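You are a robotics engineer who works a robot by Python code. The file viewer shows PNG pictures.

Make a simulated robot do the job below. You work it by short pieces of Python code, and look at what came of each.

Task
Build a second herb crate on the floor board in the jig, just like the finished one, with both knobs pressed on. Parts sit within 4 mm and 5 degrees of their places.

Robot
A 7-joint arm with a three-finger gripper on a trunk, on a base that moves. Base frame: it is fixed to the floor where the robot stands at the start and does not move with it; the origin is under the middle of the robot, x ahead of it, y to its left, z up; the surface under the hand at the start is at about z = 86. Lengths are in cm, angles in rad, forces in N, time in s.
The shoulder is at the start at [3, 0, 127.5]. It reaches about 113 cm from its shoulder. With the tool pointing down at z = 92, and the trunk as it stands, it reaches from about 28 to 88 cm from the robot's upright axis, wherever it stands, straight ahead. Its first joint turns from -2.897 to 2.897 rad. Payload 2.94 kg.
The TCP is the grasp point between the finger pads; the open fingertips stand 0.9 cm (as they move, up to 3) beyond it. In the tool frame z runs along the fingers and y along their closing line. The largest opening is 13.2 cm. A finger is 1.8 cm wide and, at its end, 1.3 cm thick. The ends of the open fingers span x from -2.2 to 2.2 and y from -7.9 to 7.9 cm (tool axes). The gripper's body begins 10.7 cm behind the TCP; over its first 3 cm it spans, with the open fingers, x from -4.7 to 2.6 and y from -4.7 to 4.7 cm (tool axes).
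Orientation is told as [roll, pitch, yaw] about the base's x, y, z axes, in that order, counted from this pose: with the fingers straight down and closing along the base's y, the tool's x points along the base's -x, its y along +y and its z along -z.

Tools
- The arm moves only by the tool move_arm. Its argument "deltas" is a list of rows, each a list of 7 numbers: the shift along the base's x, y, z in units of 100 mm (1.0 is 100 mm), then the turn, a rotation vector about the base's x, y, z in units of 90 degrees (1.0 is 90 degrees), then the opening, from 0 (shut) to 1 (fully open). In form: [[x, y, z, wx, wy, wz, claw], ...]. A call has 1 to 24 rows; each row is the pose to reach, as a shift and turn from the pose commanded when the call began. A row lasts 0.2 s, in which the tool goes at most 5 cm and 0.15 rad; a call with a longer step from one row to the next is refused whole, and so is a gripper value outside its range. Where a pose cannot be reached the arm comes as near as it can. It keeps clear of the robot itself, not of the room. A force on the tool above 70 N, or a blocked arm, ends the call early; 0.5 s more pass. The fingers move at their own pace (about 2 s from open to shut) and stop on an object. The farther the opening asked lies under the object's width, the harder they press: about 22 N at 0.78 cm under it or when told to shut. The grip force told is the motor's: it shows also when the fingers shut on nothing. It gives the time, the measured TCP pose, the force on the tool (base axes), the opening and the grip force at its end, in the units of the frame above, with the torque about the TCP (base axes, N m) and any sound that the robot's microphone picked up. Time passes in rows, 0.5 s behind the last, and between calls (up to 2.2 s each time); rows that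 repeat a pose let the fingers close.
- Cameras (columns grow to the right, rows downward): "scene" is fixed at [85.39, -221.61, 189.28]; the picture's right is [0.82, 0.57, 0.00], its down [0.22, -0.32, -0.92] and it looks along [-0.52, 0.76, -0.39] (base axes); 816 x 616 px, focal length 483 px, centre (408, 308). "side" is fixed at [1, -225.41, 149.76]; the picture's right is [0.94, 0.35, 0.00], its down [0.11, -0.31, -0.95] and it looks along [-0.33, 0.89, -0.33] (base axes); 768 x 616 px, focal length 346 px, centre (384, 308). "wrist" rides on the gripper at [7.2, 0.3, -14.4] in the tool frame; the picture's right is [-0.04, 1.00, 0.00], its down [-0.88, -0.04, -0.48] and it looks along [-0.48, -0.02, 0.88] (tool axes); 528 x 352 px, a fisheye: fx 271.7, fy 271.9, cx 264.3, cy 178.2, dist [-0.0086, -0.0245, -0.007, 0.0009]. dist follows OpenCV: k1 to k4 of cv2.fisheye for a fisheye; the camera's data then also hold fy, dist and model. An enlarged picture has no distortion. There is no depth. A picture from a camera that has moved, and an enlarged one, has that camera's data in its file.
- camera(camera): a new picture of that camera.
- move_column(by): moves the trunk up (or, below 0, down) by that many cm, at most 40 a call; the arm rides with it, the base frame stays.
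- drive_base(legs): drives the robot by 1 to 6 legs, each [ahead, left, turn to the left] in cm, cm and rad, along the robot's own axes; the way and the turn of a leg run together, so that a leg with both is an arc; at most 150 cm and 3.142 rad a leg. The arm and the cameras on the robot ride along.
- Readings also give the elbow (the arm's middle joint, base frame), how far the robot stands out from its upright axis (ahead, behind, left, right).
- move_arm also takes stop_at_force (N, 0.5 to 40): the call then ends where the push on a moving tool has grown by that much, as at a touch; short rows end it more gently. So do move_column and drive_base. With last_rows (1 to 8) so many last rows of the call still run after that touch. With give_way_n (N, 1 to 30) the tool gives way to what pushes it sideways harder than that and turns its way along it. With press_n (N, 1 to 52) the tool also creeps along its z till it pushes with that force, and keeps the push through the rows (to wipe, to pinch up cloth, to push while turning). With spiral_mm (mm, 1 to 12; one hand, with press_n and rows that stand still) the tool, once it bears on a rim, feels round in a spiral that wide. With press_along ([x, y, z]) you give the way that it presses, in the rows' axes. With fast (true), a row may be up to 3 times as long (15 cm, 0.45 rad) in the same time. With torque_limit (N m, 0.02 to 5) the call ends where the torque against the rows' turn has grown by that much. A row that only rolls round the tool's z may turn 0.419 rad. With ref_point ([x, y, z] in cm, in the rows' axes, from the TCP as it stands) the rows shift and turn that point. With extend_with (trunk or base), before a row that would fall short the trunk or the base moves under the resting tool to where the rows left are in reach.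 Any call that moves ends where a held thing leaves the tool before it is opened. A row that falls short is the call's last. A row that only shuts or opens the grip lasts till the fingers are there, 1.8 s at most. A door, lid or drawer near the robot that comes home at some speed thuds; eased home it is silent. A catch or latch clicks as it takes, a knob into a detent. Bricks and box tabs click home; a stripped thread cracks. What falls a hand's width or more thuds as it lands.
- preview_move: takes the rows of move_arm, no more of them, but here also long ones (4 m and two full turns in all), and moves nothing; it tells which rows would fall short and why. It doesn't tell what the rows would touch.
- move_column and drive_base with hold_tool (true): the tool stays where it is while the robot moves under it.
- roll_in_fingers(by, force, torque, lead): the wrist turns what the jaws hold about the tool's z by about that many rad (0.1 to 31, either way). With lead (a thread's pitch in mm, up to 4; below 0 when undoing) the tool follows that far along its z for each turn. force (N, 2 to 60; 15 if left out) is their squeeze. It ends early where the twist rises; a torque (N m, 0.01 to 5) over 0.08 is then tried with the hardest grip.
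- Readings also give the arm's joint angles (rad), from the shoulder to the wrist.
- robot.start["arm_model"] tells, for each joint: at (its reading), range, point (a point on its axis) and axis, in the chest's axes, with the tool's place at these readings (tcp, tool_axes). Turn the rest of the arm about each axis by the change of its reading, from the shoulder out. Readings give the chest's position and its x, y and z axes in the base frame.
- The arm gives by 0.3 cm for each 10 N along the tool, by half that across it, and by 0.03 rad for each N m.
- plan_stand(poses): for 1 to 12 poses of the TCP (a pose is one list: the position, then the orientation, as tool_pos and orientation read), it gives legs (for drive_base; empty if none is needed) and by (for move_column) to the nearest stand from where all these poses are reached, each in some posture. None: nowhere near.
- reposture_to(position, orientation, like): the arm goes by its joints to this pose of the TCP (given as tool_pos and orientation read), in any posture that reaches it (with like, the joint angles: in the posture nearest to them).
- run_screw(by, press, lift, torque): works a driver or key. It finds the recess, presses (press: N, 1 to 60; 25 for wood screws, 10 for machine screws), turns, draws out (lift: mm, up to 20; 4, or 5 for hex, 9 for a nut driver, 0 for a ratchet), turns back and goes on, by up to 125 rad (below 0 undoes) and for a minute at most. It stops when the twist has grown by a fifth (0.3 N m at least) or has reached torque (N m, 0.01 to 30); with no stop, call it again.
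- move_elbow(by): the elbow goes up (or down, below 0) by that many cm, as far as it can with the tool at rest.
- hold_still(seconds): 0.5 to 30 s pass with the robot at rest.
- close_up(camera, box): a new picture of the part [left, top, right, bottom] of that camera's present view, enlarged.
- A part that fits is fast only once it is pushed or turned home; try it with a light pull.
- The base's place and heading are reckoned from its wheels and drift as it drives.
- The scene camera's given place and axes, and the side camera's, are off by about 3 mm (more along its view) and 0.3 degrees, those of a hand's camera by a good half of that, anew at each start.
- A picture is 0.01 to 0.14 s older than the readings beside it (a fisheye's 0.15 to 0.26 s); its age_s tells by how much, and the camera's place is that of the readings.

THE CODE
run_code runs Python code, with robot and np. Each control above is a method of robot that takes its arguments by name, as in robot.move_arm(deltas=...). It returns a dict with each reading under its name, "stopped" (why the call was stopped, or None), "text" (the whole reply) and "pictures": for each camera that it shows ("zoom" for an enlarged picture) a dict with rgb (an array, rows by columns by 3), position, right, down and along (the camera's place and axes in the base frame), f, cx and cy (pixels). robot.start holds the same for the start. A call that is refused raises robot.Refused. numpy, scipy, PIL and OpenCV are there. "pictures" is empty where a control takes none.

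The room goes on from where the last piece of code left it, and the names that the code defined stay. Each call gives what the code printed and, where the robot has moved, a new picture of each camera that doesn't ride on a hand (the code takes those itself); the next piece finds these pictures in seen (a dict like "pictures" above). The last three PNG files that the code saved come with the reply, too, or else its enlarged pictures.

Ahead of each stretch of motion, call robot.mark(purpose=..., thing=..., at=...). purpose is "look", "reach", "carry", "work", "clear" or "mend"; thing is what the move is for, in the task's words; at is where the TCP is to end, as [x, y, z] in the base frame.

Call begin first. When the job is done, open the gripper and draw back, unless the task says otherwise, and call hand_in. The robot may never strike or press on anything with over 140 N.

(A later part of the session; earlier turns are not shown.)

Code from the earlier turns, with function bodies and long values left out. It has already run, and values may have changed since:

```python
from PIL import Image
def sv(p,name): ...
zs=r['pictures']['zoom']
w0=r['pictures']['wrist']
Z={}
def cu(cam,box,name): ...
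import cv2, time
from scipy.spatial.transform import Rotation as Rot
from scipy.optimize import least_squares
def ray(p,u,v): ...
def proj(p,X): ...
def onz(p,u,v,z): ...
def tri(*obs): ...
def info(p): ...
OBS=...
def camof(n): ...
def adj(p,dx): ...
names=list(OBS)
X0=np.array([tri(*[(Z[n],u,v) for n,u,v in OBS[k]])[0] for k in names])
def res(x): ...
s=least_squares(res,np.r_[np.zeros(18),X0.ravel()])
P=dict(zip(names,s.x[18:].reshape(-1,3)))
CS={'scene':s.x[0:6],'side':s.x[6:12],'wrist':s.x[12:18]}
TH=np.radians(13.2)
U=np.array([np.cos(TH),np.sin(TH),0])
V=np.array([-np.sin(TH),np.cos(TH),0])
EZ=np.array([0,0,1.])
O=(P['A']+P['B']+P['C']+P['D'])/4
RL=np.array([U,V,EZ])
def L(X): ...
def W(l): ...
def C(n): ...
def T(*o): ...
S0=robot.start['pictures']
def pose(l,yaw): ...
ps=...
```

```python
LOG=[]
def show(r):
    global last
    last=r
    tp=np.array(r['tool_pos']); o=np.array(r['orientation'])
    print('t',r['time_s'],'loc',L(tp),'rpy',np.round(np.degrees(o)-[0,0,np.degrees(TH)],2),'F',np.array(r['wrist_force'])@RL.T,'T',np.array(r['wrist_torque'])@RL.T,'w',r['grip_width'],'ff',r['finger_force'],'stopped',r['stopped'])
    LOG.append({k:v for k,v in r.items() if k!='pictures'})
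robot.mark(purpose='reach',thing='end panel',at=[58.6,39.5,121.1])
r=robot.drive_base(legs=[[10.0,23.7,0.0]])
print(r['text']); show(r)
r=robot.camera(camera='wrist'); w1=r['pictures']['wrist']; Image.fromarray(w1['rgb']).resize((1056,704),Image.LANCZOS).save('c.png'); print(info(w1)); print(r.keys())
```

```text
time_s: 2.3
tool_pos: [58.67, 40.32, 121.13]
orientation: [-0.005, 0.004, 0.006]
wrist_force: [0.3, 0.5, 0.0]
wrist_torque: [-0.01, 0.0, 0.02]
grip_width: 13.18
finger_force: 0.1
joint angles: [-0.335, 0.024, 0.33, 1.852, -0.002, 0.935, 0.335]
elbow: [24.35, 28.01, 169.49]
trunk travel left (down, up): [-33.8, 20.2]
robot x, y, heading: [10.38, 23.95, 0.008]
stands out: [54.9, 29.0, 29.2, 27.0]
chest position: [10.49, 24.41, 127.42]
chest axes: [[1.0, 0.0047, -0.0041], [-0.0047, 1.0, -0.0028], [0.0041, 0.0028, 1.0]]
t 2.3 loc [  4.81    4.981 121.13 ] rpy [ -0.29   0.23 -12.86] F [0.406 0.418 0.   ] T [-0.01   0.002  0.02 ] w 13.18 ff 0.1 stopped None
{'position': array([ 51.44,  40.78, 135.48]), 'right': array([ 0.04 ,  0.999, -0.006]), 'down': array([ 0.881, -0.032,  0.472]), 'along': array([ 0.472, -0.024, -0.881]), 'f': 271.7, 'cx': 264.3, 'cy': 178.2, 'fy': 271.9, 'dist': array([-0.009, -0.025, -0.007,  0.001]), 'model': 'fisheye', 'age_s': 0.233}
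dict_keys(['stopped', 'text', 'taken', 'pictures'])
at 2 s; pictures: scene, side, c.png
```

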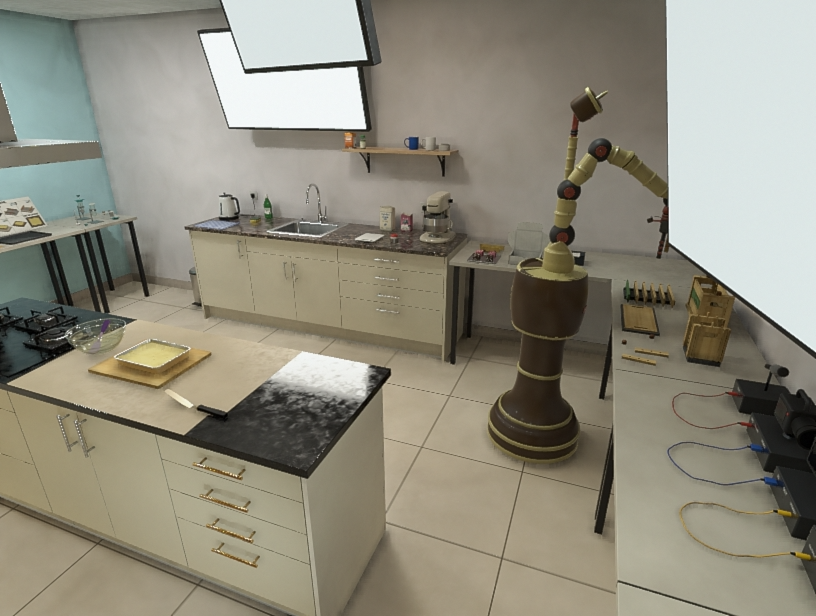

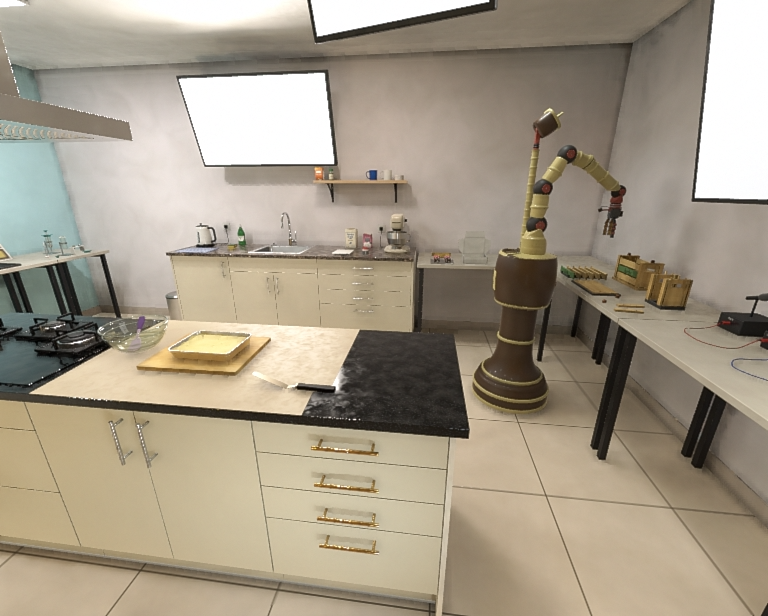

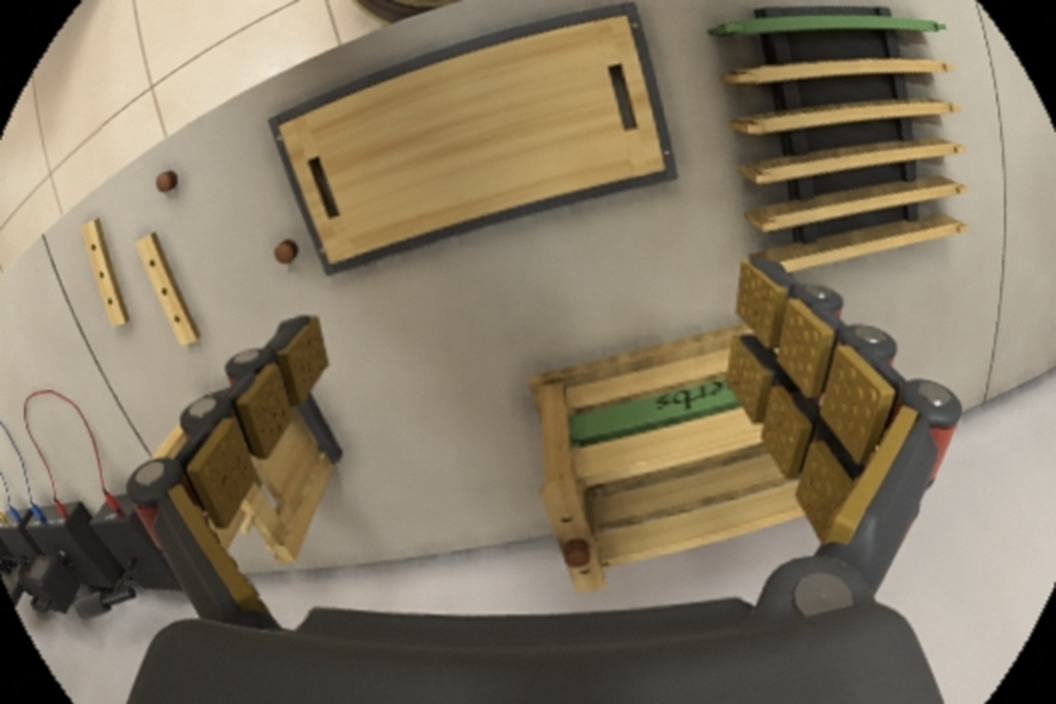

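```python
def look(cam,l,size,name,minbox=0):
    base=robot.camera(camera='wrist')['pictures']['wrist'] if cam=='wrist' else adj(S0[cam],CS[cam])
    X=W(l); c=proj(base,X); d=np.linalg.norm(X-base['position']); h=max(size/2/d*base['f']*(1 if cam=='wrist' else 1.3),minbox/2,4)
    H,Wd=base['rgb'].shape[:2]
    a=1 if cam=='wrist' else Wd/H
    box=[max(0,c[0]-h*a),max(0,c[1]-h),min(Wd,c[0]+h*a),min(H,c[1]+h)]
    p=cu(cam,[int(round(b)) for b in box],name)
    p['tool']=(np.array(last['tool_pos']),np.array(last['orientation'])); p['t']=last['time_s']
    return p
look('wrist',[0,-14,87.9],17,'w1_m1'); look('wrist',[0,14,87.9],17,'w1_m2'); look('wrist',[32,8,100],22,'w1_fin')
for n in ['w1_m1','w1_m2']: print(info(Z[n]))
```

```text
{'position': array([ 51.44,  40.78, 135.48]), 'right': array([ 0.04 ,  0.999, -0.006]), 'down': array([ 0.881, -0.032,  0.472]), 'along': array([ 0.472, -0.024, -0.881]), 'f': 1145.4, 'cx': 793.0, 'cy': 696.0, 'age_s': 0.233, 'tool': (array([ 58.67,  40.32, 121.13]), array([-0.005,  0.004,  0.006])), 't': 2.3}
{'position': array([ 51.44,  40.78, 135.48]), 'right': array([ 0.04 ,  0.999, -0.006]), 'down': array([ 0.881, -0.032,  0.472]), 'along': array([ 0.472, -0.024, -0.881]), 'f': 1040.3, 'cx': 53.0, 'cy': 856.7, 'age_s': 0.233, 'tool': (array([ 58.67,  40.32, 121.13]), array([-0.005,  0.004,  0.006])), 't': 2.3}
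at 2 s; pictures: w1_m1.png, w1_m2.png, w1_fin.png
```

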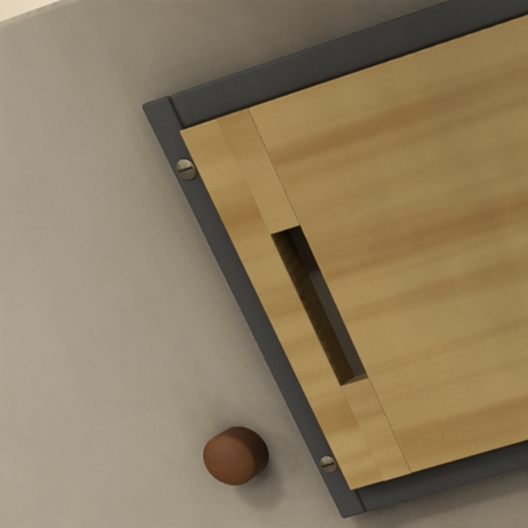

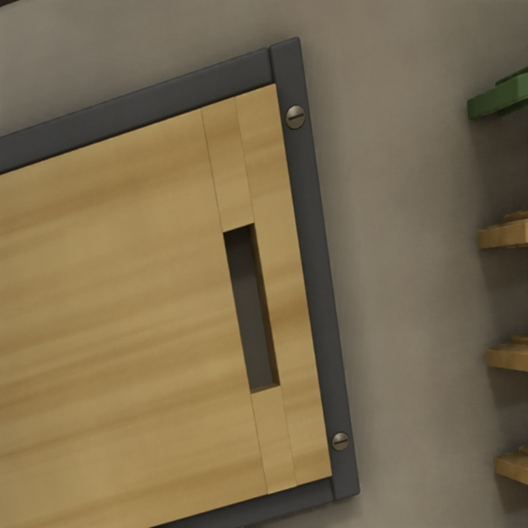

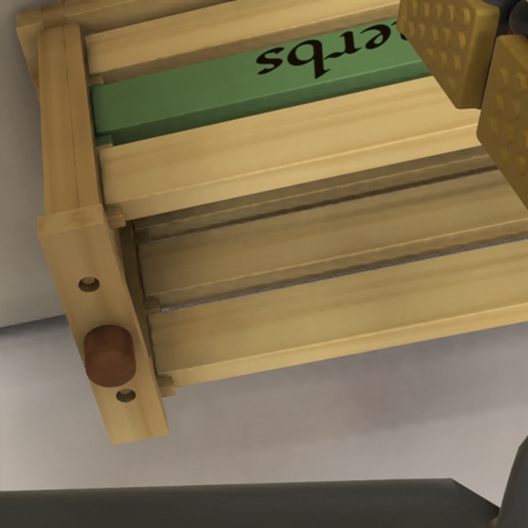

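```python
look('wrist',[6.7,24.6,91],24,'w1_sa'); look('wrist',[6.7,50,91],22,'w1_sb'); look('wrist',[0,-42,87],20,'w1_r')
```

```text
at 2 s; pictures: w1_sa.png, w1_sb.png, w1_r.png
```

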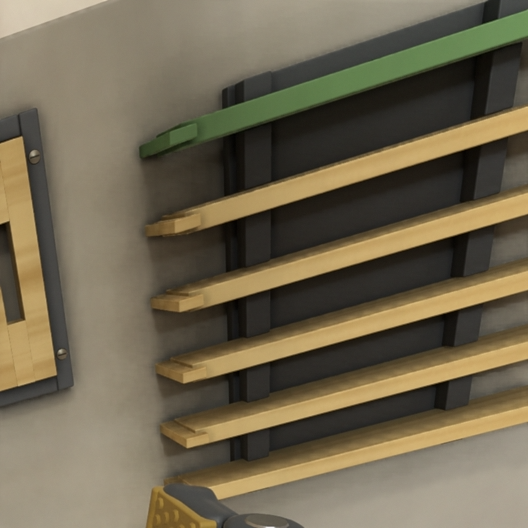

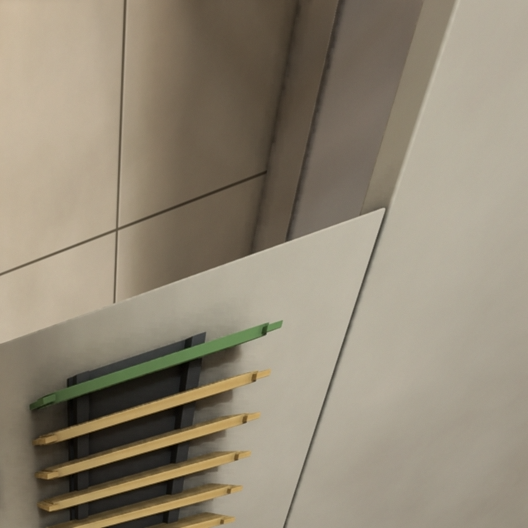

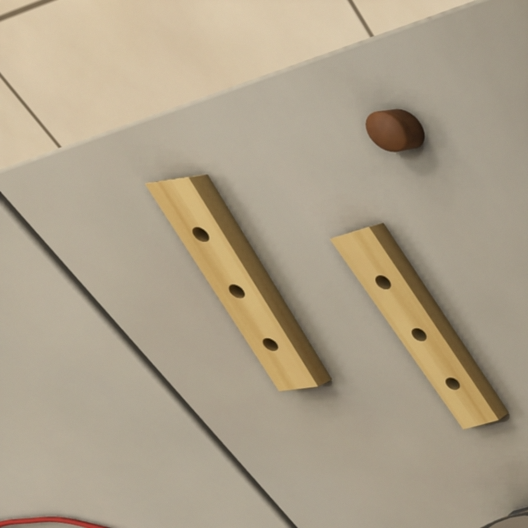

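```python
new={'A':('w1_m1',180,131),'B':('w1_m1',352,489),'m1a':('w1_m1',271,234),'m1b':('w1_m1',301,225),'m1c':('w1_m1',368,377),'m1d':('w1_m1',340,385),
'C':('w1_m2',276,84),'D':('w1_m2',331,476),'m2a':('w1_m2',223,233),'m2b':('w1_m2',254.5,223),'m2c':('w1_m2',280,385),'m2d':('w1_m2',250,393),
'r1a':('w1_r',383,282),'r1b':('w1_r',419,335),'r1c':('w1_r',452.5,383.5),'r2a':('w1_r',200.5,234),'r2b':('w1_r',236.5,291),'r2c':('w1_r',270,344)}
for k,(n,u,v) in new.items():
    X=onz(Z[n],u,v,P[k][2]); print(k,L(X),L(X)-L(P[k]))
    OBS[k].append((n,u,v))
def toolR(o): return Rot.from_euler('xyz',o).as_matrix()@np.diag([-1,1,-1.])
for p,tp,o in [(w0,robot.start['tool_pos'],robot.start['orientation']),(w1,last['tool_pos'],last['orientation'])]:
    Rt=toolR(o); print(Rt.T@(p['position']-tp),[np.round(Rt.T@p[k],4).tolist() for k in ('right','down','along')])
print(last['tool_pos'],last['orientation'])
```

```text
A [ -6.763 -15.744  87.801] [0.428 0.401 0.   ]
B [  7.622 -15.6    87.921] [0.421 0.526 0.   ]
m1a [ -2.59  -14.095  87.945] [0.383 0.51  0.   ]
m1b [ -2.575 -12.839  87.899] [0.374 0.513 0.   ]
m1c [  3.438 -12.853  87.932] [0.386 0.506 0.   ]
m1d [  3.427 -14.099  87.957] [0.385 0.514 0.   ]
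C [-6.775 16.685 87.792] [0.425 0.5   0.   ]
D [ 7.526 16.621 87.909] [0.336 0.535 0.   ]
m2a [-2.619 13.857 87.901] [0.389 0.478 0.   ]
m2b [-2.621 15.11  87.885] [0.359 0.557 0.   ]
m2c [ 3.367 15.09  87.952] [0.354 0.536 0.   ]
m2d [ 3.337 13.833 87.938] [0.353 0.463 0.   ]
r1a [  0.182 -37.639  87.333] [0.417 0.267 0.   ]
r1b [  3.841 -37.68   87.337] [0.452 0.278 0.   ]
r1c [  7.428 -37.71   87.314] [0.457 0.26  0.   ]
r2a [ -5.396 -46.528  87.354] [0.371 0.175 0.   ]
r2b [ -1.808 -47.107  87.312] [0.38  0.051 0.   ]
r2c [  1.768 -47.651  87.297] [0.401 0.034 0.   ]
[  7.26    0.406 -14.37 ] [[-0.0443, 0.9991, -0.0002], [-0.8803, -0.0392, -0.4727], [-0.4723, -0.0206, 0.8812]]
[  7.284   0.432 -14.323] [[-0.0456, 0.999, 0.0004], [-0.8787, -0.04, -0.4757], [-0.4753, -0.0222, 0.8795]]
[58.67, 40.32, 121.13] [-0.005, 0.004, 0.006]
at 2 s; pictures: none, as the robot has not moved
```

```python
r=robot.hold_still(seconds=0.5); show(r); print(r['tool_pos'],r['orientation'],r['joint angles'])
r2=robot.camera(camera='wrist'); p=r2['pictures']['wrist']; print(r2['text'], r2['taken'])
Rt=toolR(r['orientation']); print(Rt.T@(p['position']-r['tool_pos']),[np.round(Rt.T@p[k],4).tolist() for k in ('right','down','along')])
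print([p[k].tolist() for k in ('position','right','down','along')]); print([w1[k].tolist() for k in ('position','right','down','along')])
```

```text
t 2.8 loc [  4.748   4.893 121.18 ] rpy [ -0.17   0.11 -12.86] F [-0.596  0.962 -0.2  ] T [-0.013  0.034  0.01 ] w 13.18 ff 0.1 stopped None
[58.63, 40.22, 121.18] [-0.003, 0.002, 0.006] [-0.333, 0.024, 0.33, 1.852, 0.0, 0.934, 0.335]
taken 
[  7.237   0.271 -14.216] [[-0.045, 0.9989, -0.0013], [-0.8786, -0.0402, -0.4759], [-0.4755, -0.0204, 0.8795]]
[[51.42, 40.49, 135.41], [0.039, 0.9992, -0.0018], [0.8798, -0.0335, 0.4743], [0.4739, -0.0202, -0.8804]]
[[51.44, 40.78, 135.48], [0.0396, 0.9992, -0.0056], [0.8808, -0.0323, 0.4724], [0.4719, -0.0238, -0.8813]]
at 3 s; pictures: scene, side
```

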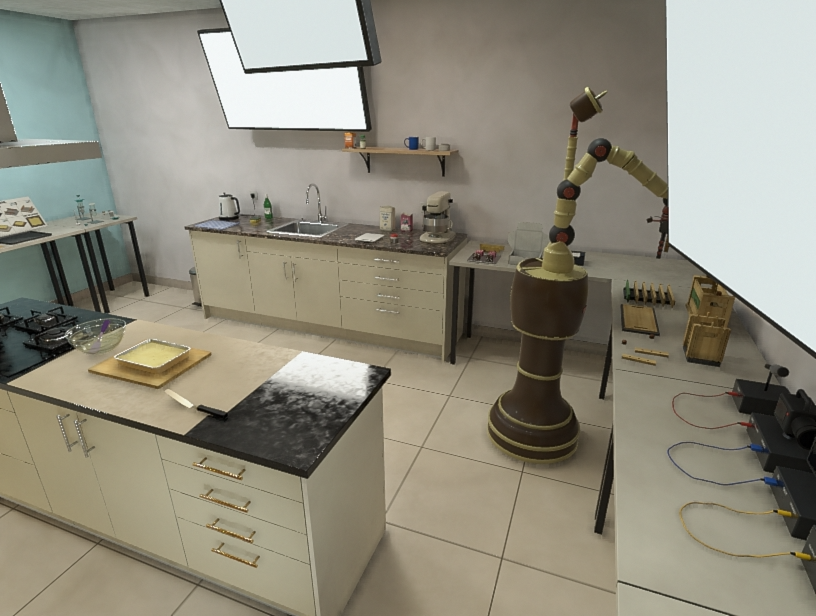

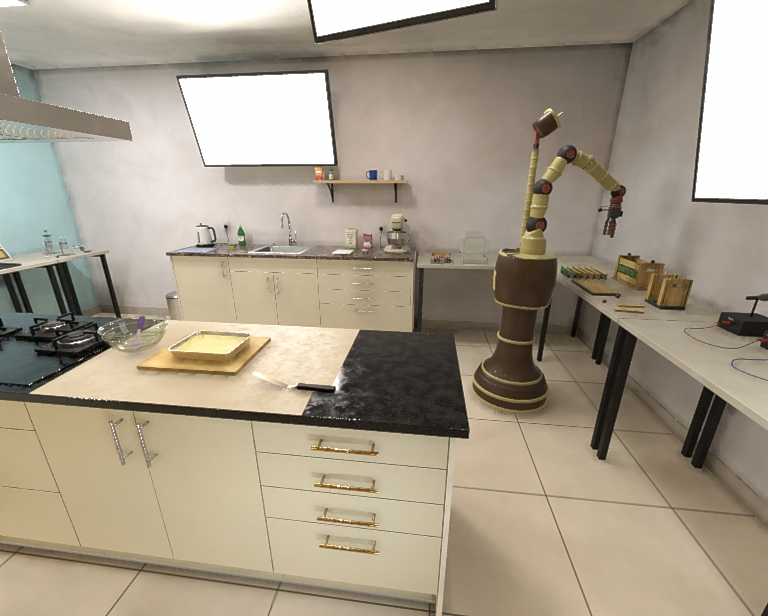

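```python
def gray(p): return cv2.cvtColor(p['rgb'],cv2.COLOR_RGB2GRAY)
def flow(a,b,pts):
    q,st,e=cv2.calcOpticalFlowPyrLK(gray(a),gray(b),np.float32(pts).reshape(-1,1,2),None,winSize=(21,21)); return q.reshape(-1,2)-pts
pts=np.array([[160,92],[311,47],[83,91],[143,126],[288,276],[420,90]],float)
print(flow(w1,p,pts))
for u,v in pts[:2]: print(proj(p,onz(w1,u,v,87.9))-[u,v])
p3=robot.camera(camera='wrist')['pictures']['wrist']; print([p3[k].tolist() for k in ('position','right','down','along')]); print(flow(p,p3,pts))
print(last['text'])
```

```text
[[-0.528 -0.144]
 [-0.656 -0.323]
 [-0.387 -0.175]
 [-0.341 -0.14 ]
 [-0.696 -0.053]
 [-0.572 -0.078]]
[ 0.201 -0.447]
[ 0.681 -0.439]
[[51.42, 40.49, 135.41], [0.039, 0.9992, -0.0018], [0.8798, -0.0335, 0.4743], [0.4739, -0.0202, -0.8804]]
[[-0.053 -0.117]
 [-0.008 -0.059]
 [ 0.022  0.001]
 [ 0.051 -0.013]
 [ 0.042 -0.071]
 [-0.329  0.078]]
time_s: 2.8
tool_pos: [58.63, 40.22, 121.18]
orientation: [-0.003, 0.002, 0.006]
wrist_force: [-0.8, 0.8, -0.2]
mean force: [0.16, -0.13, -0.05]
wrist_torque: [-0.02, 0.03, 0.01]
grip_width: 13.18
finger_force: 0.1
joint angles: [-0.333, 0.024, 0.33, 1.852, 0.0, 0.934, 0.335]
elbow: [24.35, 28.01, 169.49]
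trunk travel left (down, up): [-33.8, 20.2]
robot x, y, heading: [10.37, 23.93, 0.008]
stands out: [54.9, 29.0, 29.0, 27.0]
chest position: [10.45, 24.32, 127.29]
chest axes: [[1.0, 0.0046, -0.0035], [-0.0046, 1.0, -0.0019], [0.0035, 0.0019, 1.0]]
at 3 s; pictures: none, as the robot has not moved
```

```python
look('wrist',[0.4,-13.5,87.9],17,'w2_m1'); look('wrist',[0.4,14.5,87.9],17,'w2_m2'); look('wrist',[0.4,-42,87],20,'w2_r')
def track(n0,n1,u,v,z):
    # carry a picked point from one enlarged picture to another over the plane z
    a,b=Z[n0],Z[n1]; src=np.float32([[0,0],[528,0],[528,528],[0,528]])*0.2+np.float32([u-53,v-53])
    dst=np.float32([proj(b,onz(a,x,y,z)) for x,y in src]); H=cv2.getPerspectiveTransform(src,dst)
    wa=cv2.warpPerspective(gray(a),H,b['rgb'].shape[1::-1]); g=np.float32([proj(b,onz(a,u,v,z))]).reshape(1,1,2)
    q,st,e=cv2.calcOpticalFlowPyrLK(wa,gray(b),g,None,winSize=(31,31),maxLevel=2); return q.ravel()
for k,(n,u,v) in new.items():
    n2=n.replace('w1','w2'); q=track(n,n2,u,v,P[k][2]); OBS[k].append((n2,float(q[0]),float(q[1])))
    X=onz(Z[n2],*q,P[k][2]); print(k,q,L(X),L(X)-L(P[k]))
```

```text
A [155.934 121.427] [ -6.732 -15.89   87.801] [0.458 0.255 0.   ]
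B [329.948 483.017] [  7.624 -15.761  87.921] [0.423 0.365 0.   ]
m1a [247.996 225.548] [ -2.569 -14.25   87.945] [0.404 0.355 0.   ]
m1b [278.216 216.539] [ -2.553 -13.003  87.899] [0.396 0.35  0.   ]
m1c [345.866 369.851] [  3.442 -13.024  87.932] [0.389 0.336 0.   ]
m1d [317.844 377.899] [  3.432 -14.255  87.957] [0.389 0.358 0.   ]
C [252.127  86.107] [-6.774 16.471 87.792] [0.427 0.287 0.   ]
D [306.531 472.75 ] [ 7.553 16.42  87.909] [0.363 0.333 0.   ]
m2a [200.032 233.359] [-2.602 13.644 87.901] [0.406 0.264 0.   ]
m2b [230.324 223.775] [-2.603 14.868 87.885] [0.377 0.315 0.   ]
m2c [255.512 382.455] [ 3.355 14.856 87.952] [0.342 0.302 0.   ]
m2d [226.813 389.678] [ 3.309 13.638 87.938] [0.325 0.268 0.   ]
r1a [380.178 273.05 ] [  0.184 -37.645  87.333] [0.42 0.26 0.  ]
r1b [416.467 326.4  ] [  3.825 -37.693  87.337] [0.436 0.264 0.   ]
r1c [450.261 375.267] [  7.399 -37.731  87.314] [0.428 0.239 0.   ]
r2a [196.55  224.674] [ -5.357 -46.435  87.354] [0.41  0.267 0.   ]
r2b [232.803 282.082] [ -1.79  -47.021  87.312] [0.398 0.136 0.   ]
r2c [266.582 335.317] [  1.759 -47.563  87.297] [0.391 0.122 0.   ]
at 3 s; pictures: w2_m1.png, w2_m2.png, w2_r.png
```

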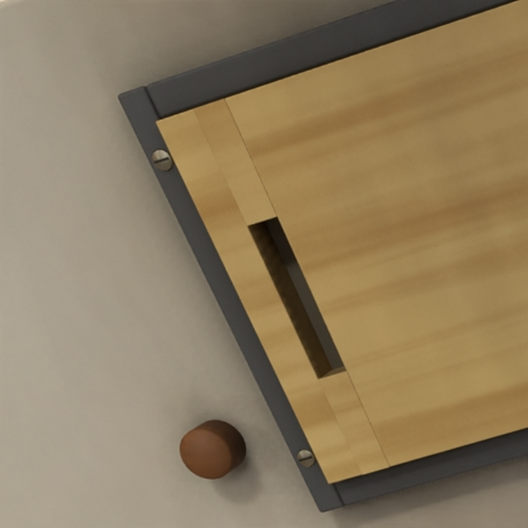

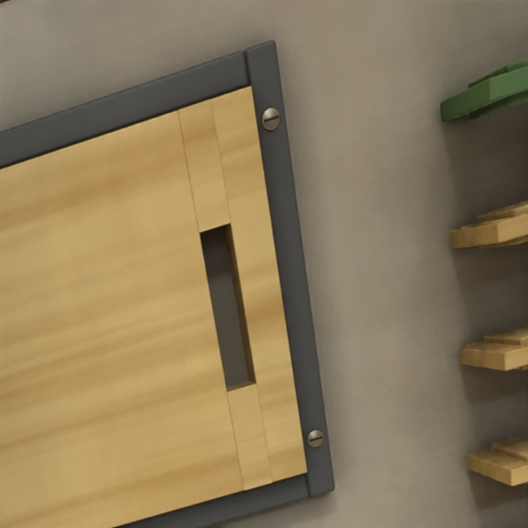

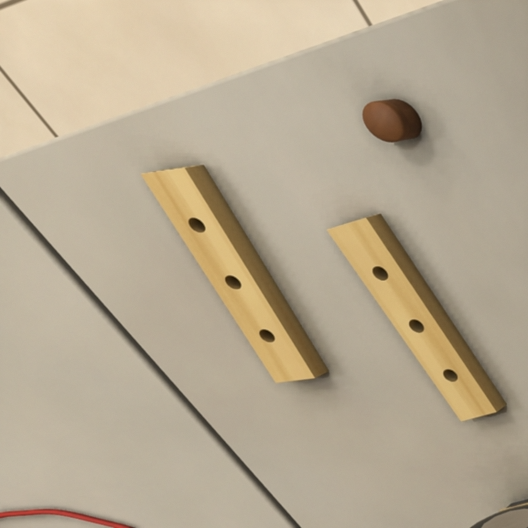

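```python
dO=0.39*U+0.31*V; O=O+dO
for c in CS: CS[c]=CS[c].copy(); CS[c][:3]+=dO
for k in P: P[k]=P[k]+dO
CS['wrist0']=CS['wrist']; CS['wrist']=np.zeros(6)
from scipy.spatial.transform import Slerp
# commanded pose in the bench frame: position, and (tilt about u, tilt about v, yaw) in degrees
cmd={'p':L([58.63,40.22,121.15]),'a':np.array([0.,0.,np.degrees(0.007-TH)]),'g':13.2}
def Rof(a): return Rot.from_euler('z',TH)*Rot.from_rotvec(np.radians([a[0],a[1],0]))*Rot.from_euler('z',a[2],degrees=True)
def row(p,a,g):
    d=(W(p)-W(cmd['p']))/10; w=(Rof(a)*Rof(cmd['a']).inv()).as_rotvec()/(np.pi/2)
    return [float(x) for x in list(d)+list(w)+[min(1,max(0,g/13.2))]]
def plan(wps,g=None,vmax=4.0,blend=4.0,wmax=7.6,gfrom=0.0,nmin=2):
    """wps: list of (pos, angles or None); rounded corners, eased speed; vmax in cm a row"""
    Q=[np.r_[cmd['p'],cmd['a']]]
    for p,a in wps: Q.append(np.r_[p,Q[-1][3:] if a is None else a])
    Q=np.array(Q,float); pts=[Q[0]]
    for i in range(1,len(Q)-1):
        l0=np.linalg.norm((Q[i]-Q[i-1])[:3]); l1=np.linalg.norm((Q[i+1]-Q[i])[:3]); b=blend[i-1] if np.ndim(blend) else blend
        a=Q[i]+(Q[i-1]-Q[i])*min(1 if i==1 else .5,b/max(l0,1e-6)); c=Q[i]+(Q[i+1]-Q[i])*min(1 if i==len(Q)-2 else .5,b/max(l1,1e-6))
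        for t in np.linspace(0,1,20): pts.append((1-t)**2*a+2*t*(1-t)*Q[i]+t*t*c)
    pts.append(Q[-1]); pts=np.array(pts); d=np.diff(pts,axis=0)
    s=np.r_[0,np.cumsum(np.maximum(np.linalg.norm(d[:,:3],axis=1)/vmax,np.linalg.norm(d[:,3:],axis=1)/wmax)+1e-9)]
    n=nmin
    while True:
        k=np.arange(n)+.5; v=np.minimum(1,np.minimum(k,n-k)/2.0)
        if v.sum()>=s[-1]: break
        n+=1
    ss=np.cumsum(v)/v.sum()*s[-1]
    out=np.stack([np.interp(ss,s,pts[:,j]) for j in range(6)],1)
    g=cmd['g'] if g is None else g
    return [(q[:3],q[3:],g if x/s[-1]>=gfrom else cmd['g']) for q,x in zip(out,ss)]
def run(pl,hold=0,**kw):
    pl=list(pl)+[pl[-1]]*hold
    while pl:
        part,pl=pl[:24],pl[24:]
        r=robot.move_arm(deltas=[row(*x) for x in part],**kw); show(r)
        if r['stopped'] or 'press_n' in kw or 'give_way_n' in kw:
            print(r['text']); cmd['p']=L(r['tool_pos']); cmd['a']=np.array(part[-1][1],float); cmd['g']=part[-1][2]
            if r['stopped']: return r
        else: cmd.update(p=np.array(part[-1][0],float),a=np.array(part[-1][1],float),g=part[-1][2])
    return r
def go(wps,hold=0,kw={},**k): return run(plan(wps,**k),hold,**kw)
def settle(s=0.8):
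    r=robot.hold_still(seconds=s); show(r); print('   meanF',np.array(r['mean force'])@RL.T,'cmd',cmd['p'],cmd['a']); return r
def wr(name='c.png'):
    p=robot.camera(camera='wrist')['pictures']['wrist']; Image.fromarray(p['rgb']).resize((1056,704),Image.LANCZOS).save(name); return p
pl=plan([([23.55,-27.87,114],[0,0,0]),([23.55,-27.87,110.5],None)],g=4.0)
print(len(pl), robot.preview_move(deltas=[row(*x) for x in pl])['text'])
robot.mark(purpose='reach',thing='first end panel',at=list(W([23.55,-27.87,102.5])))
run(pl); settle()
w3=wr(); look('side',[23.5,-28,106],22,'d3'); look('wrist',[23.5,-27.9,103.2],17,'w3_A')
```

```text
13 every row is in reach
t 6.6 loc [ 23.31  -27.862 110.67 ] rpy [-0.23  0.11 -0.31] F [ 0.184 -0.968  0.   ] T [ 0.027 -0.017  0.01 ] w 3.98 ff 0.1 stopped None
t 7.4 loc [ 23.337 -27.878 110.66 ] rpy [-0.23  0.11 -0.31] F [ 0.418 -0.406  0.7  ] T [0.014 0.017 0.01 ] w 3.98 ff 0.0 stopped None
   meanF [-0.205  0.089  0.1  ] cmd [ 23.55 -27.87 110.5 ] [0. 0. 0.]
at 7 s; pictures: scene, side, c.png, d3.png, w3_A.png
```

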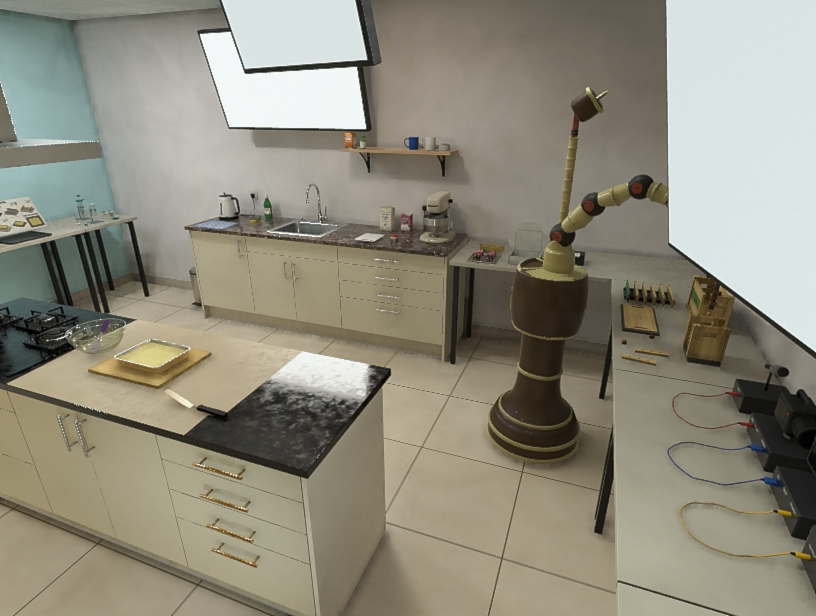

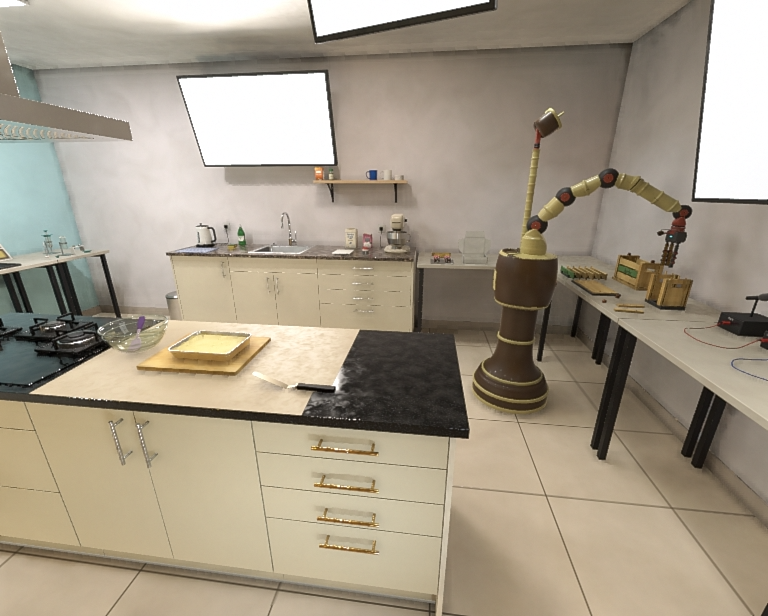

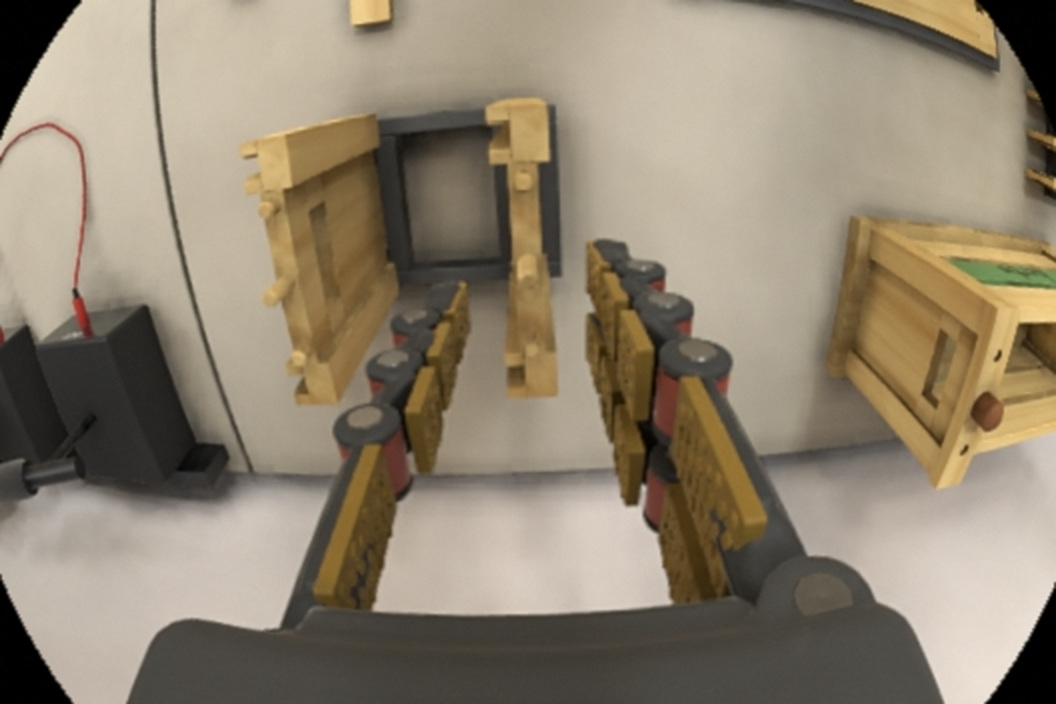

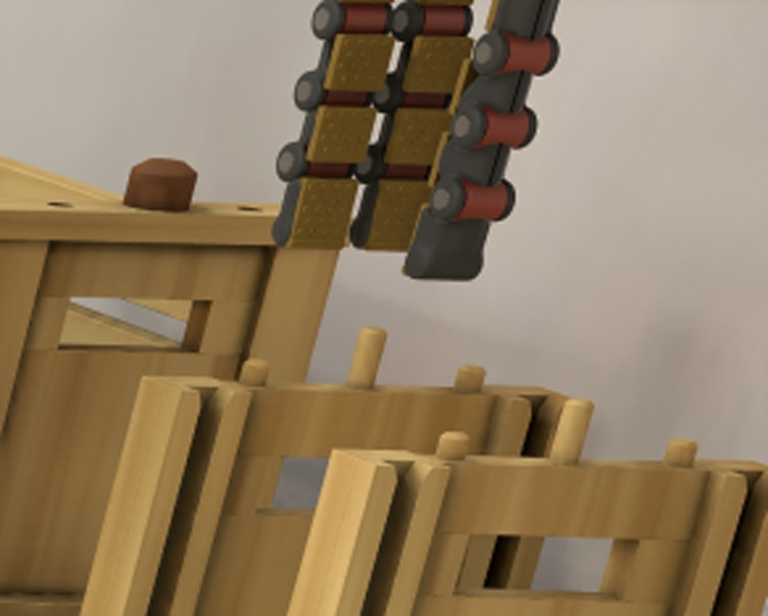

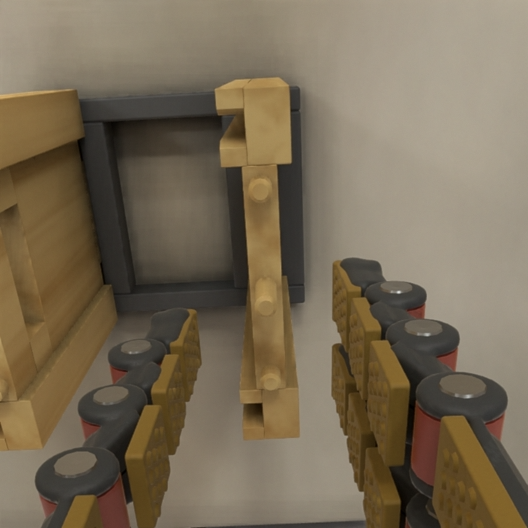

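```python
def C(n):
    c=camof(n)
    if n.startswith('w_'): c='wrist0'
    return adj(Z[n],CS[c])
from PIL import ImageDraw
def ortho(ps,c,e1,e2,w,h,ppc=80,name='o.png',grid=1.0,marks=()):
    """rectified view on the plane through bench point c with picture-right e1 and picture-down e2 (axis index, sign)"""
    if not isinstance(ps,list): ps=[ps]
    c=np.array(c,float); E1=np.eye(3)[e1[0]]*e1[1]; E2=np.eye(3)[e2[0]]*e2[1]
    nx,ny=int(w*ppc),int(h*ppc); gx,gy=np.meshgrid((np.arange(nx)-nx/2)/ppc,(np.arange(ny)-ny/2)/ppc)
    X=W(c+gx[...,None]*E1+gy[...,None]*E2); out=np.zeros((ny,nx,3),np.uint8)
    for p in ps:
        m=proj(p,X).astype(np.float32)-0.5*HALF; H,Wd=p['rgb'].shape[:2]
        ok=(m[...,0]>=0)&(m[...,0]<=Wd-1)&(m[...,1]>=0)&(m[...,1]<=H-1)
        out[ok]=cv2.remap(p['rgb'],m[...,0],m[...,1],cv2.INTER_CUBIC)[ok]
    im=Image.fromarray(out); d=ImageDraw.Draw(im,'RGBA')
    if grid:
        for ax,(i,sg),n,ext in ((0,e1,nx,w),(1,e2,ny,h)):
            for t in np.arange(np.ceil((c[i]-ext/2)/grid)*grid,c[i]+ext/2,grid):
                x=n/2+(t-c[i])*sg*ppc
                d.line([(x,0),(x,ny)] if ax==0 else [(0,x),(nx,x)],fill=(0,255,255,70)); d.text((x+2,2) if ax==0 else (2,x+1),'%g'%round(t,2),fill=(0,0,255,255))
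    for m in marks:
        x=nx/2+(np.array(m)-c)@E1*ppc; y=ny/2+(np.array(m)-c)@E2*ppc; d.line([(x-5,y),(x+5,y)],fill=(255,0,0,255)); d.line([(x,y-5),(x,y+5)],fill=(255,0,0,255))
    if name: im.save(name)
    return im
HALF=0
look('wrist',[18.5,-28,103.2],6.5,'w3_n'); look('wrist',[28.5,-28,103.2],7,'w3_f'); look('wrist',[23.5,-28,106],8,'w3_c'); look('scene',[23.5,-28,103],14,'s3')
look('wrist',[19,-39,103.2],7,'w3_Bn'); look('wrist',[28,-39,103.2],7,'w3_Bf');look('wrist',[23.5,-39,104],7,'w3_Bc')
def cat(ims,name):
    ims=[Image.fromarray(Z[i]['rgb']) if isinstance(i,str) else i for i in ims]
    o=Image.new('RGB',(sum(i.width for i in ims),max(i.height for i in ims))); x=0
    for i in ims: o.paste(i,(x,0)); x+=i.width
    o.save(name)
cat(['w3_n','w3_f'],'a.png'); cat(['w3_c','w3_Bn'],'b.png'); sv(Z['s3'],'c.png')
```

```text
at 7 s; pictures: a.png, b.png, c.png
```

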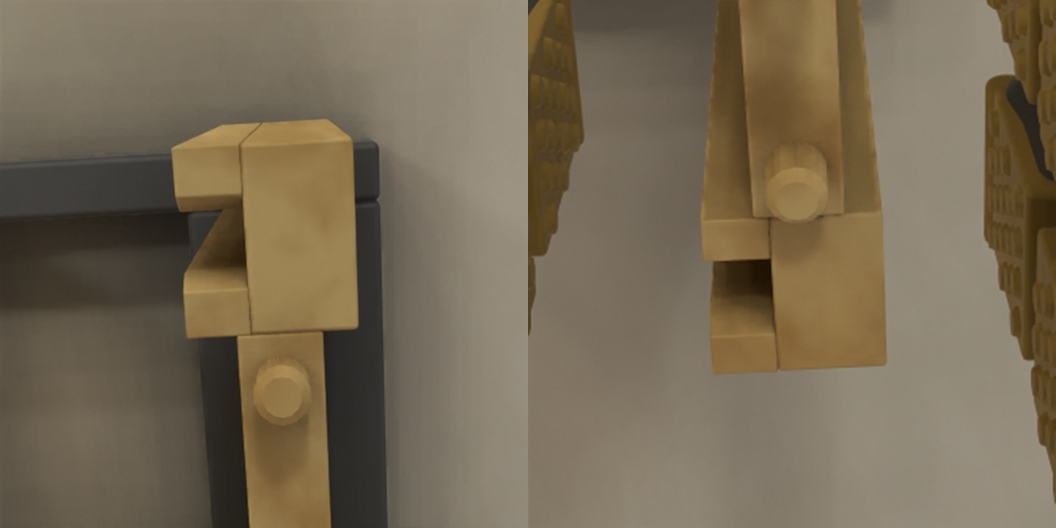

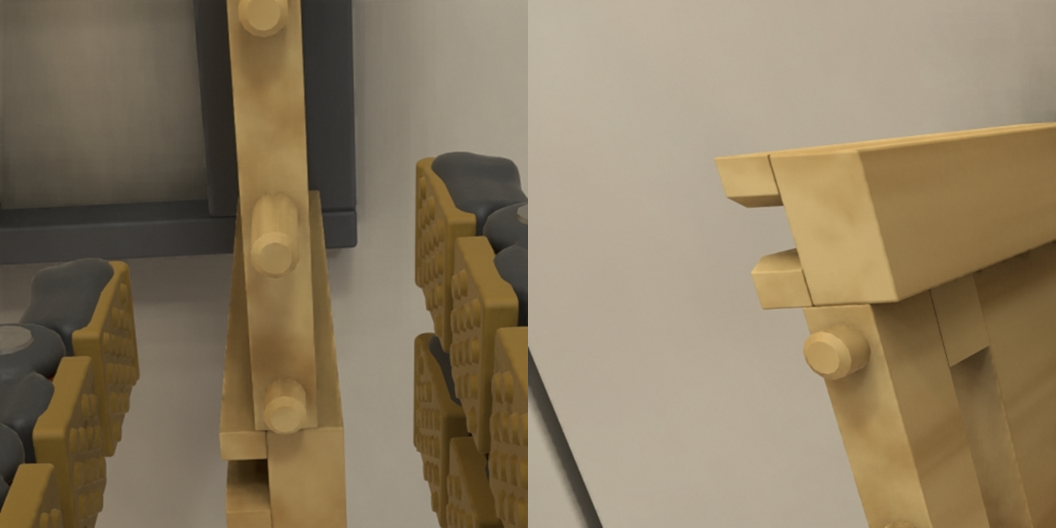

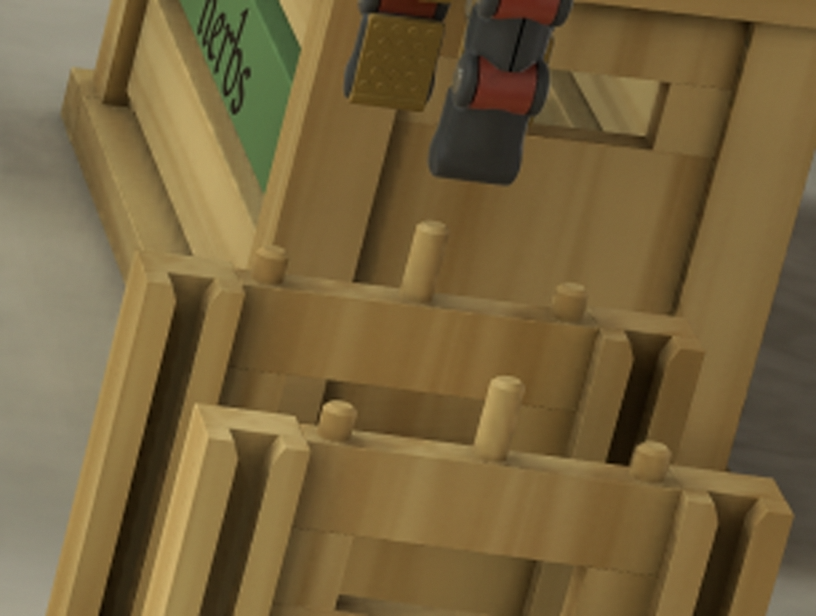

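```python
def add(k,*o): OBS.setdefault(k,[]).extend(o)
add('pAa',('w3_n',283,398),('w3_c',262,12),('s3',272,251),('d3',256,362))
add('pAb',('w3_c',274,254),('s3',431,226),('d3',374,330),('w_pA',265,490))
add('pAc',('w3_f',269,199),('w3_c',285,416),('s3',571,287),('d3',471,368))
add('pBa',('w3_Bn',296,358),('s3',340,405),('d3',454,435))
add('pBb',('s3',508,381),('d3',579,402)); add('pBc',('s3',653,446),('d3',683,442))
add('Anp',('w3_n',353,141),('w_pA',244,309),('d3',142,376),('s3',138,251)); add('Anm',('w3_n',172,149),('w_pA',177,321))
add('Aip',('w3_n',358,328),('w_pA',261,352)); add('Afm',('w3_f',185,373),('s3',703,350)); add('Afp',('w3_f',358,364),('s3',688,318))
add('Bnp',('w3_Bn',332,152),('s3',196,404),('d3',334,450)); add('Bnm',('w3_Bn',188,158),('s3',207,429))
for n in Z:
    if n.startswith('w_'): Z[n]['t']=0.0; Z[n]['tool']=(np.array(robot.start['tool_pos']),np.array(robot.start['orientation']))
def wadj(p,m,e):
    Rt=toolR(p['tool'][1]); return adj(p,np.r_[Rt@m[:3]+e[:3],Rt@m[3:]+e[3:]])
ST={}; MT=np.zeros(6)
def C(n):
    if camof(n)=='wrist': return wadj(Z[n],MT,ST.get(Z[n]['t'],np.zeros(6)))
    return adj(Z[n],CS[camof(n)])
ST[0.0]=CS['wrist0']
def BA(verbose=True):
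    global MT
    names=[k for k in OBS if len({(camof(n),Z[n].get('t') if n[0]=='w' else 0) for n,_,_ in OBS[k]})>1]
    stops=sorted({Z[n]['t'] for k in names for n,_,_ in OBS[k] if n[0]=='w'})
    by={}
    for i,k in enumerate(names):
        for n,u,v in OBS[k]: by.setdefault(n,[]).append((i,u,v))
    by={n:np.array(v) for n,v in by.items()}
    X0=np.array([P[k] if k in P else tri(*[(C(n),u,v) for n,u,v in OBS[k]])[0] for k in names]); ns=len(stops)
    top=[names.index(k) for k in ['A','B','C','D']+['m%d%s'%(i,c) for i in (1,2) for c in 'abcd']]
    def res(x,det=False):
        cs={'scene':x[0:6],'side':x[6:12]}; m=x[12:18]; st=dict(zip(stops,x[18:18+6*ns].reshape(-1,6))); PP=x[18+6*ns:].reshape(-1,3); r=[]
        for n,a in by.items():
            p=wadj(Z[n],m,st[Z[n]['t']]) if n[0]=='w' else adj(Z[n],cs[camof(n)])
            e=proj(p,PP[a[:,0].astype(int)])-a[:,1:]; r.append(e.ravel()/1.2)
            if det:
                for (i,_,_),ee in zip(a,e):
                    if np.abs(ee).max()>2.5: print('  off',n,names[int(i)],ee)
        for c in cs: r+=[cs[c][:3]/.5,cs[c][3:]/np.radians(.4)]
        r+=[m[:3]/.17,m[3:]/np.radians(.17)]
        for t in stops:
            sg=np.array([.06,.06,.06,.0012,.0012,.0012])
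            if t==0.0: sg=np.array([1,1,.06,.0012,.0012,.01])
            if t==2.3: sg=sg*3
            r.append(st[t]/sg)
        r.append((PP[top,2]-PP[top,2].mean())/.01)
        return np.concatenate(r)
    s=least_squares(res,np.r_[CS['scene'],CS['side'],MT,np.concatenate([ST.get(t,np.zeros(6)) for t in stops]),X0.ravel()],loss='soft_l1',f_scale=1.5,x_scale='jac')
    x=s.x; CS['scene']=x[:6]; CS['side']=x[6:12]; MT=x[12:18]; ST.update(zip(stops,x[18:18+6*ns].reshape(-1,6))); P.update(zip(names,x[18+6*ns:].reshape(-1,3)))
    if verbose:
        res(x,True); print('rms',np.sqrt(np.mean(s.fun**2)),'mount',MT[:3],np.degrees(MT[3:]))
        for t in stops: print(t,ST[t][:3],np.degrees(ST[t][3:]))
BA()
for k in P: print(k,L(P[k]))
zt=np.mean([P[k][2] for k in ['Anp','Anm','Afm','Afp','Bnp','Bnm']]); print(zt)
for nm,n,u,v in [('back0','w3_n',240,146),('back1','w3_n',251,333),('body-','w3_n',239,336),('body+','w3_n',324,332),('fun o','w3_n',242,196),('fun i','w3_n',248,290),('in-','w3_n',187,337),('fback','w3_f',249,370),('fback','w3_f',241,218),('fb-','w3_f',225,217),('fb+','w3_f',316,214),('ffun i','w3_f',243,259),('ffun o','w3_f',247,335)]: print(nm,L(onz(C(n),u,v,zt)))
print('groove',L(onz(C('w3_n'),243,207,zt-.6)),L(onz(C('w3_n'),246,268,zt-.6)))
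print('finger',T(('s3',352,103),('d3',287,247)),T(('s3',429,110),('d3',349,248)),T(('s3',352,103),('w3_c',417,160)))
```

```text
off w_f1 A [-0.039  2.955]
  off w_f1 k1 [0.516 3.065]
  off d_floor A [-0.851 -2.622]
rms 0.5832702677054787 mount [-0.015 -0.099  0.04 ] [0.009 0.017 0.09 ]
0.0 [0.193 0.461 0.039] [-0.052 -0.039  0.117]
2.3 [ 0.027 -0.369 -0.009] [0.218 0.05  0.007]
2.8 [-0.036  0.006  0.04 ] [ 0.01   0.042 -0.008]
7.4 [ 0.031  0.012 -0.141] [ 0.015 -0.002 -0.009]
A [ -7.274 -16.219  87.895]
B [  7.1   -16.177  87.899]
C [-7.252 16.065 87.896]
D [ 7.099 16.011 87.899]
m1a [ -3.083 -14.655  87.901]
m1b [ -3.063 -13.399  87.899]
m1c [  2.941 -13.423  87.901]
m1d [  2.932 -14.671  87.901]
m2a [-3.082 13.272 87.9  ]
m2b [-3.07  14.488 87.898]
m2c [ 2.92  14.491 87.901]
m2d [ 2.882 13.259 87.901]
r1a [ -0.375 -37.991  87.349]
r1b [  3.256 -38.045  87.348]
r1c [  6.834 -38.072  87.327]
r2a [ -5.921 -46.781  87.377]
r2b [ -2.36  -47.332  87.371]
r2c [  1.192 -47.875  87.358]
k1 [  4.423 -20.742  88.011]
k2 [ -7.915 -31.566  87.999]
pAa [ 19.861 -27.954 103.993]
pAb [ 23.432 -27.963 105.287]
pAc [ 27.052 -27.939 104.004]
pBa [ 19.873 -38.979 104.034]
pBb [ 23.482 -38.919 105.284]
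pBc [ 27.069 -38.941 104.003]
Anp [ 16.823 -26.86  103.134]
Anm [ 16.782 -29.251 103.162]
Aip [ 19.146 -26.869 103.1  ]
Afm [ 30.141 -29.241 103.176]
Afp [ 30.177 -26.854 103.105]
Bnp [ 16.834 -37.884 103.127]
Bnm [ 16.773 -40.134 103.36 ]
103.17726098323824
back0 [ 16.791 -28.353 103.177]
back1 [ 19.128 -28.359 103.177]
body- [ 19.16  -28.529 103.177]
body+ [ 19.166 -27.342 103.177]
fun o [ 17.39  -28.367 103.177]
fun i [ 18.567 -28.364 103.177]
in- [ 19.137 -29.255 103.177]
fback [ 30.142 -28.357 103.177]
fback [ 27.769 -28.34  103.177]
fb- [ 27.744 -28.55  103.177]
fb+ [ 27.757 -27.351 103.177]
ffun i [ 28.388 -28.347 103.177]
ffun o [ 29.577 -28.356 103.177]
groove [ 17.563 -28.386 102.577] [ 18.345 -28.396 102.577]
finger (array([ 21.361, -25.576, 107.756]), [0.05, 0.05]) (array([ 23.142, -25.991, 107.906]), [0.01, 0.01]) (array([ 21.273, -25.887, 107.81 ]), [0.04, 0.04])
at 7 s; pictures: none, as the robot has not moved
```

```python
def angs(o,near=None):
    Rl=Rot.from_euler('z',-TH)*Rot.from_euler('xyz',o); z=Rl.apply([0,0,1]); ax=np.cross([0,0,1],z); n=np.linalg.norm(ax)
    tv=ax/max(n,1e-12)*np.arcsin(min(1,n)); yaw=np.degrees((Rot.from_rotvec(tv).inv()*Rl).as_rotvec()[2])
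    near=cmd['a'][2] if near is None else near
    return np.array([np.degrees(tv[0]),np.degrees(tv[1]),(yaw-near+180)%360-180+near])
def show(r):
    global last
    last=r
    print('t',r['time_s'],'loc',L(r['tool_pos']),'ang',angs(r['orientation']).round(2),'F',(np.array(r['wrist_force'])@RL.T).round(1),'T',(np.array(r['wrist_torque'])@RL.T).round(2),'w',r['grip_width'],'ff',r['finger_force'],'stopped',r['stopped'],[ (k,r[k]) for k in r if 'sound' in k or 'heard' in k])
    LOG.append({k:v for k,v in r.items() if k!='pictures'})
def sync(k=1.0):
    cmd['p']=cmd['p']+k*(L(last['tool_pos'])-cmd['p']); cmd['a']=cmd['a']+k*(angs(last['orientation'])-cmd['a'])
def grip(g,**kw): return run([(cmd['p'],cmd['a'],g)],**kw)
sync()
pl=plan([([23.44,-27.96,103.7],[0,0,0])],vmax=2.5)
run(pl+[(pl[-1][0],pl[-1][1],4.0),(pl[-1][0],pl[-1][1],0)]); settle(0.5)
look('wrist',[18.5,-28,103.2],6.5,'w4_n'); look('scene',[23.5,-28,100],18,'s4'); look('side',[23.5,-28,100],20,'d4'); w4=wr('b.png'); cat(['s4','d4'],'a.png'); sv(Z['w4_n'],'c.png')
```

```text
t 9.9 loc [ 23.471 -27.961 103.66 ] ang [0.29 0.12 0.26] F [ 0.2 -0.6  0.7] T [-0.03  0.01  0.  ] w 1.2 ff 21.5 stopped None []
t 10.4 loc [ 23.471 -27.961 103.66 ] ang [0.29 0.12 0.26] F [-0.1 -0.1  1.1] T [-0.05  0.04  0.  ] w 1.2 ff 21.6 stopped None []
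   meanF [-0.023 -0.056  0.49 ] cmd [ 23.44 -27.96 103.7 ] [0. 0. 0.]
at 10 s; pictures: scene, side, b.png, a.png, c.png
```

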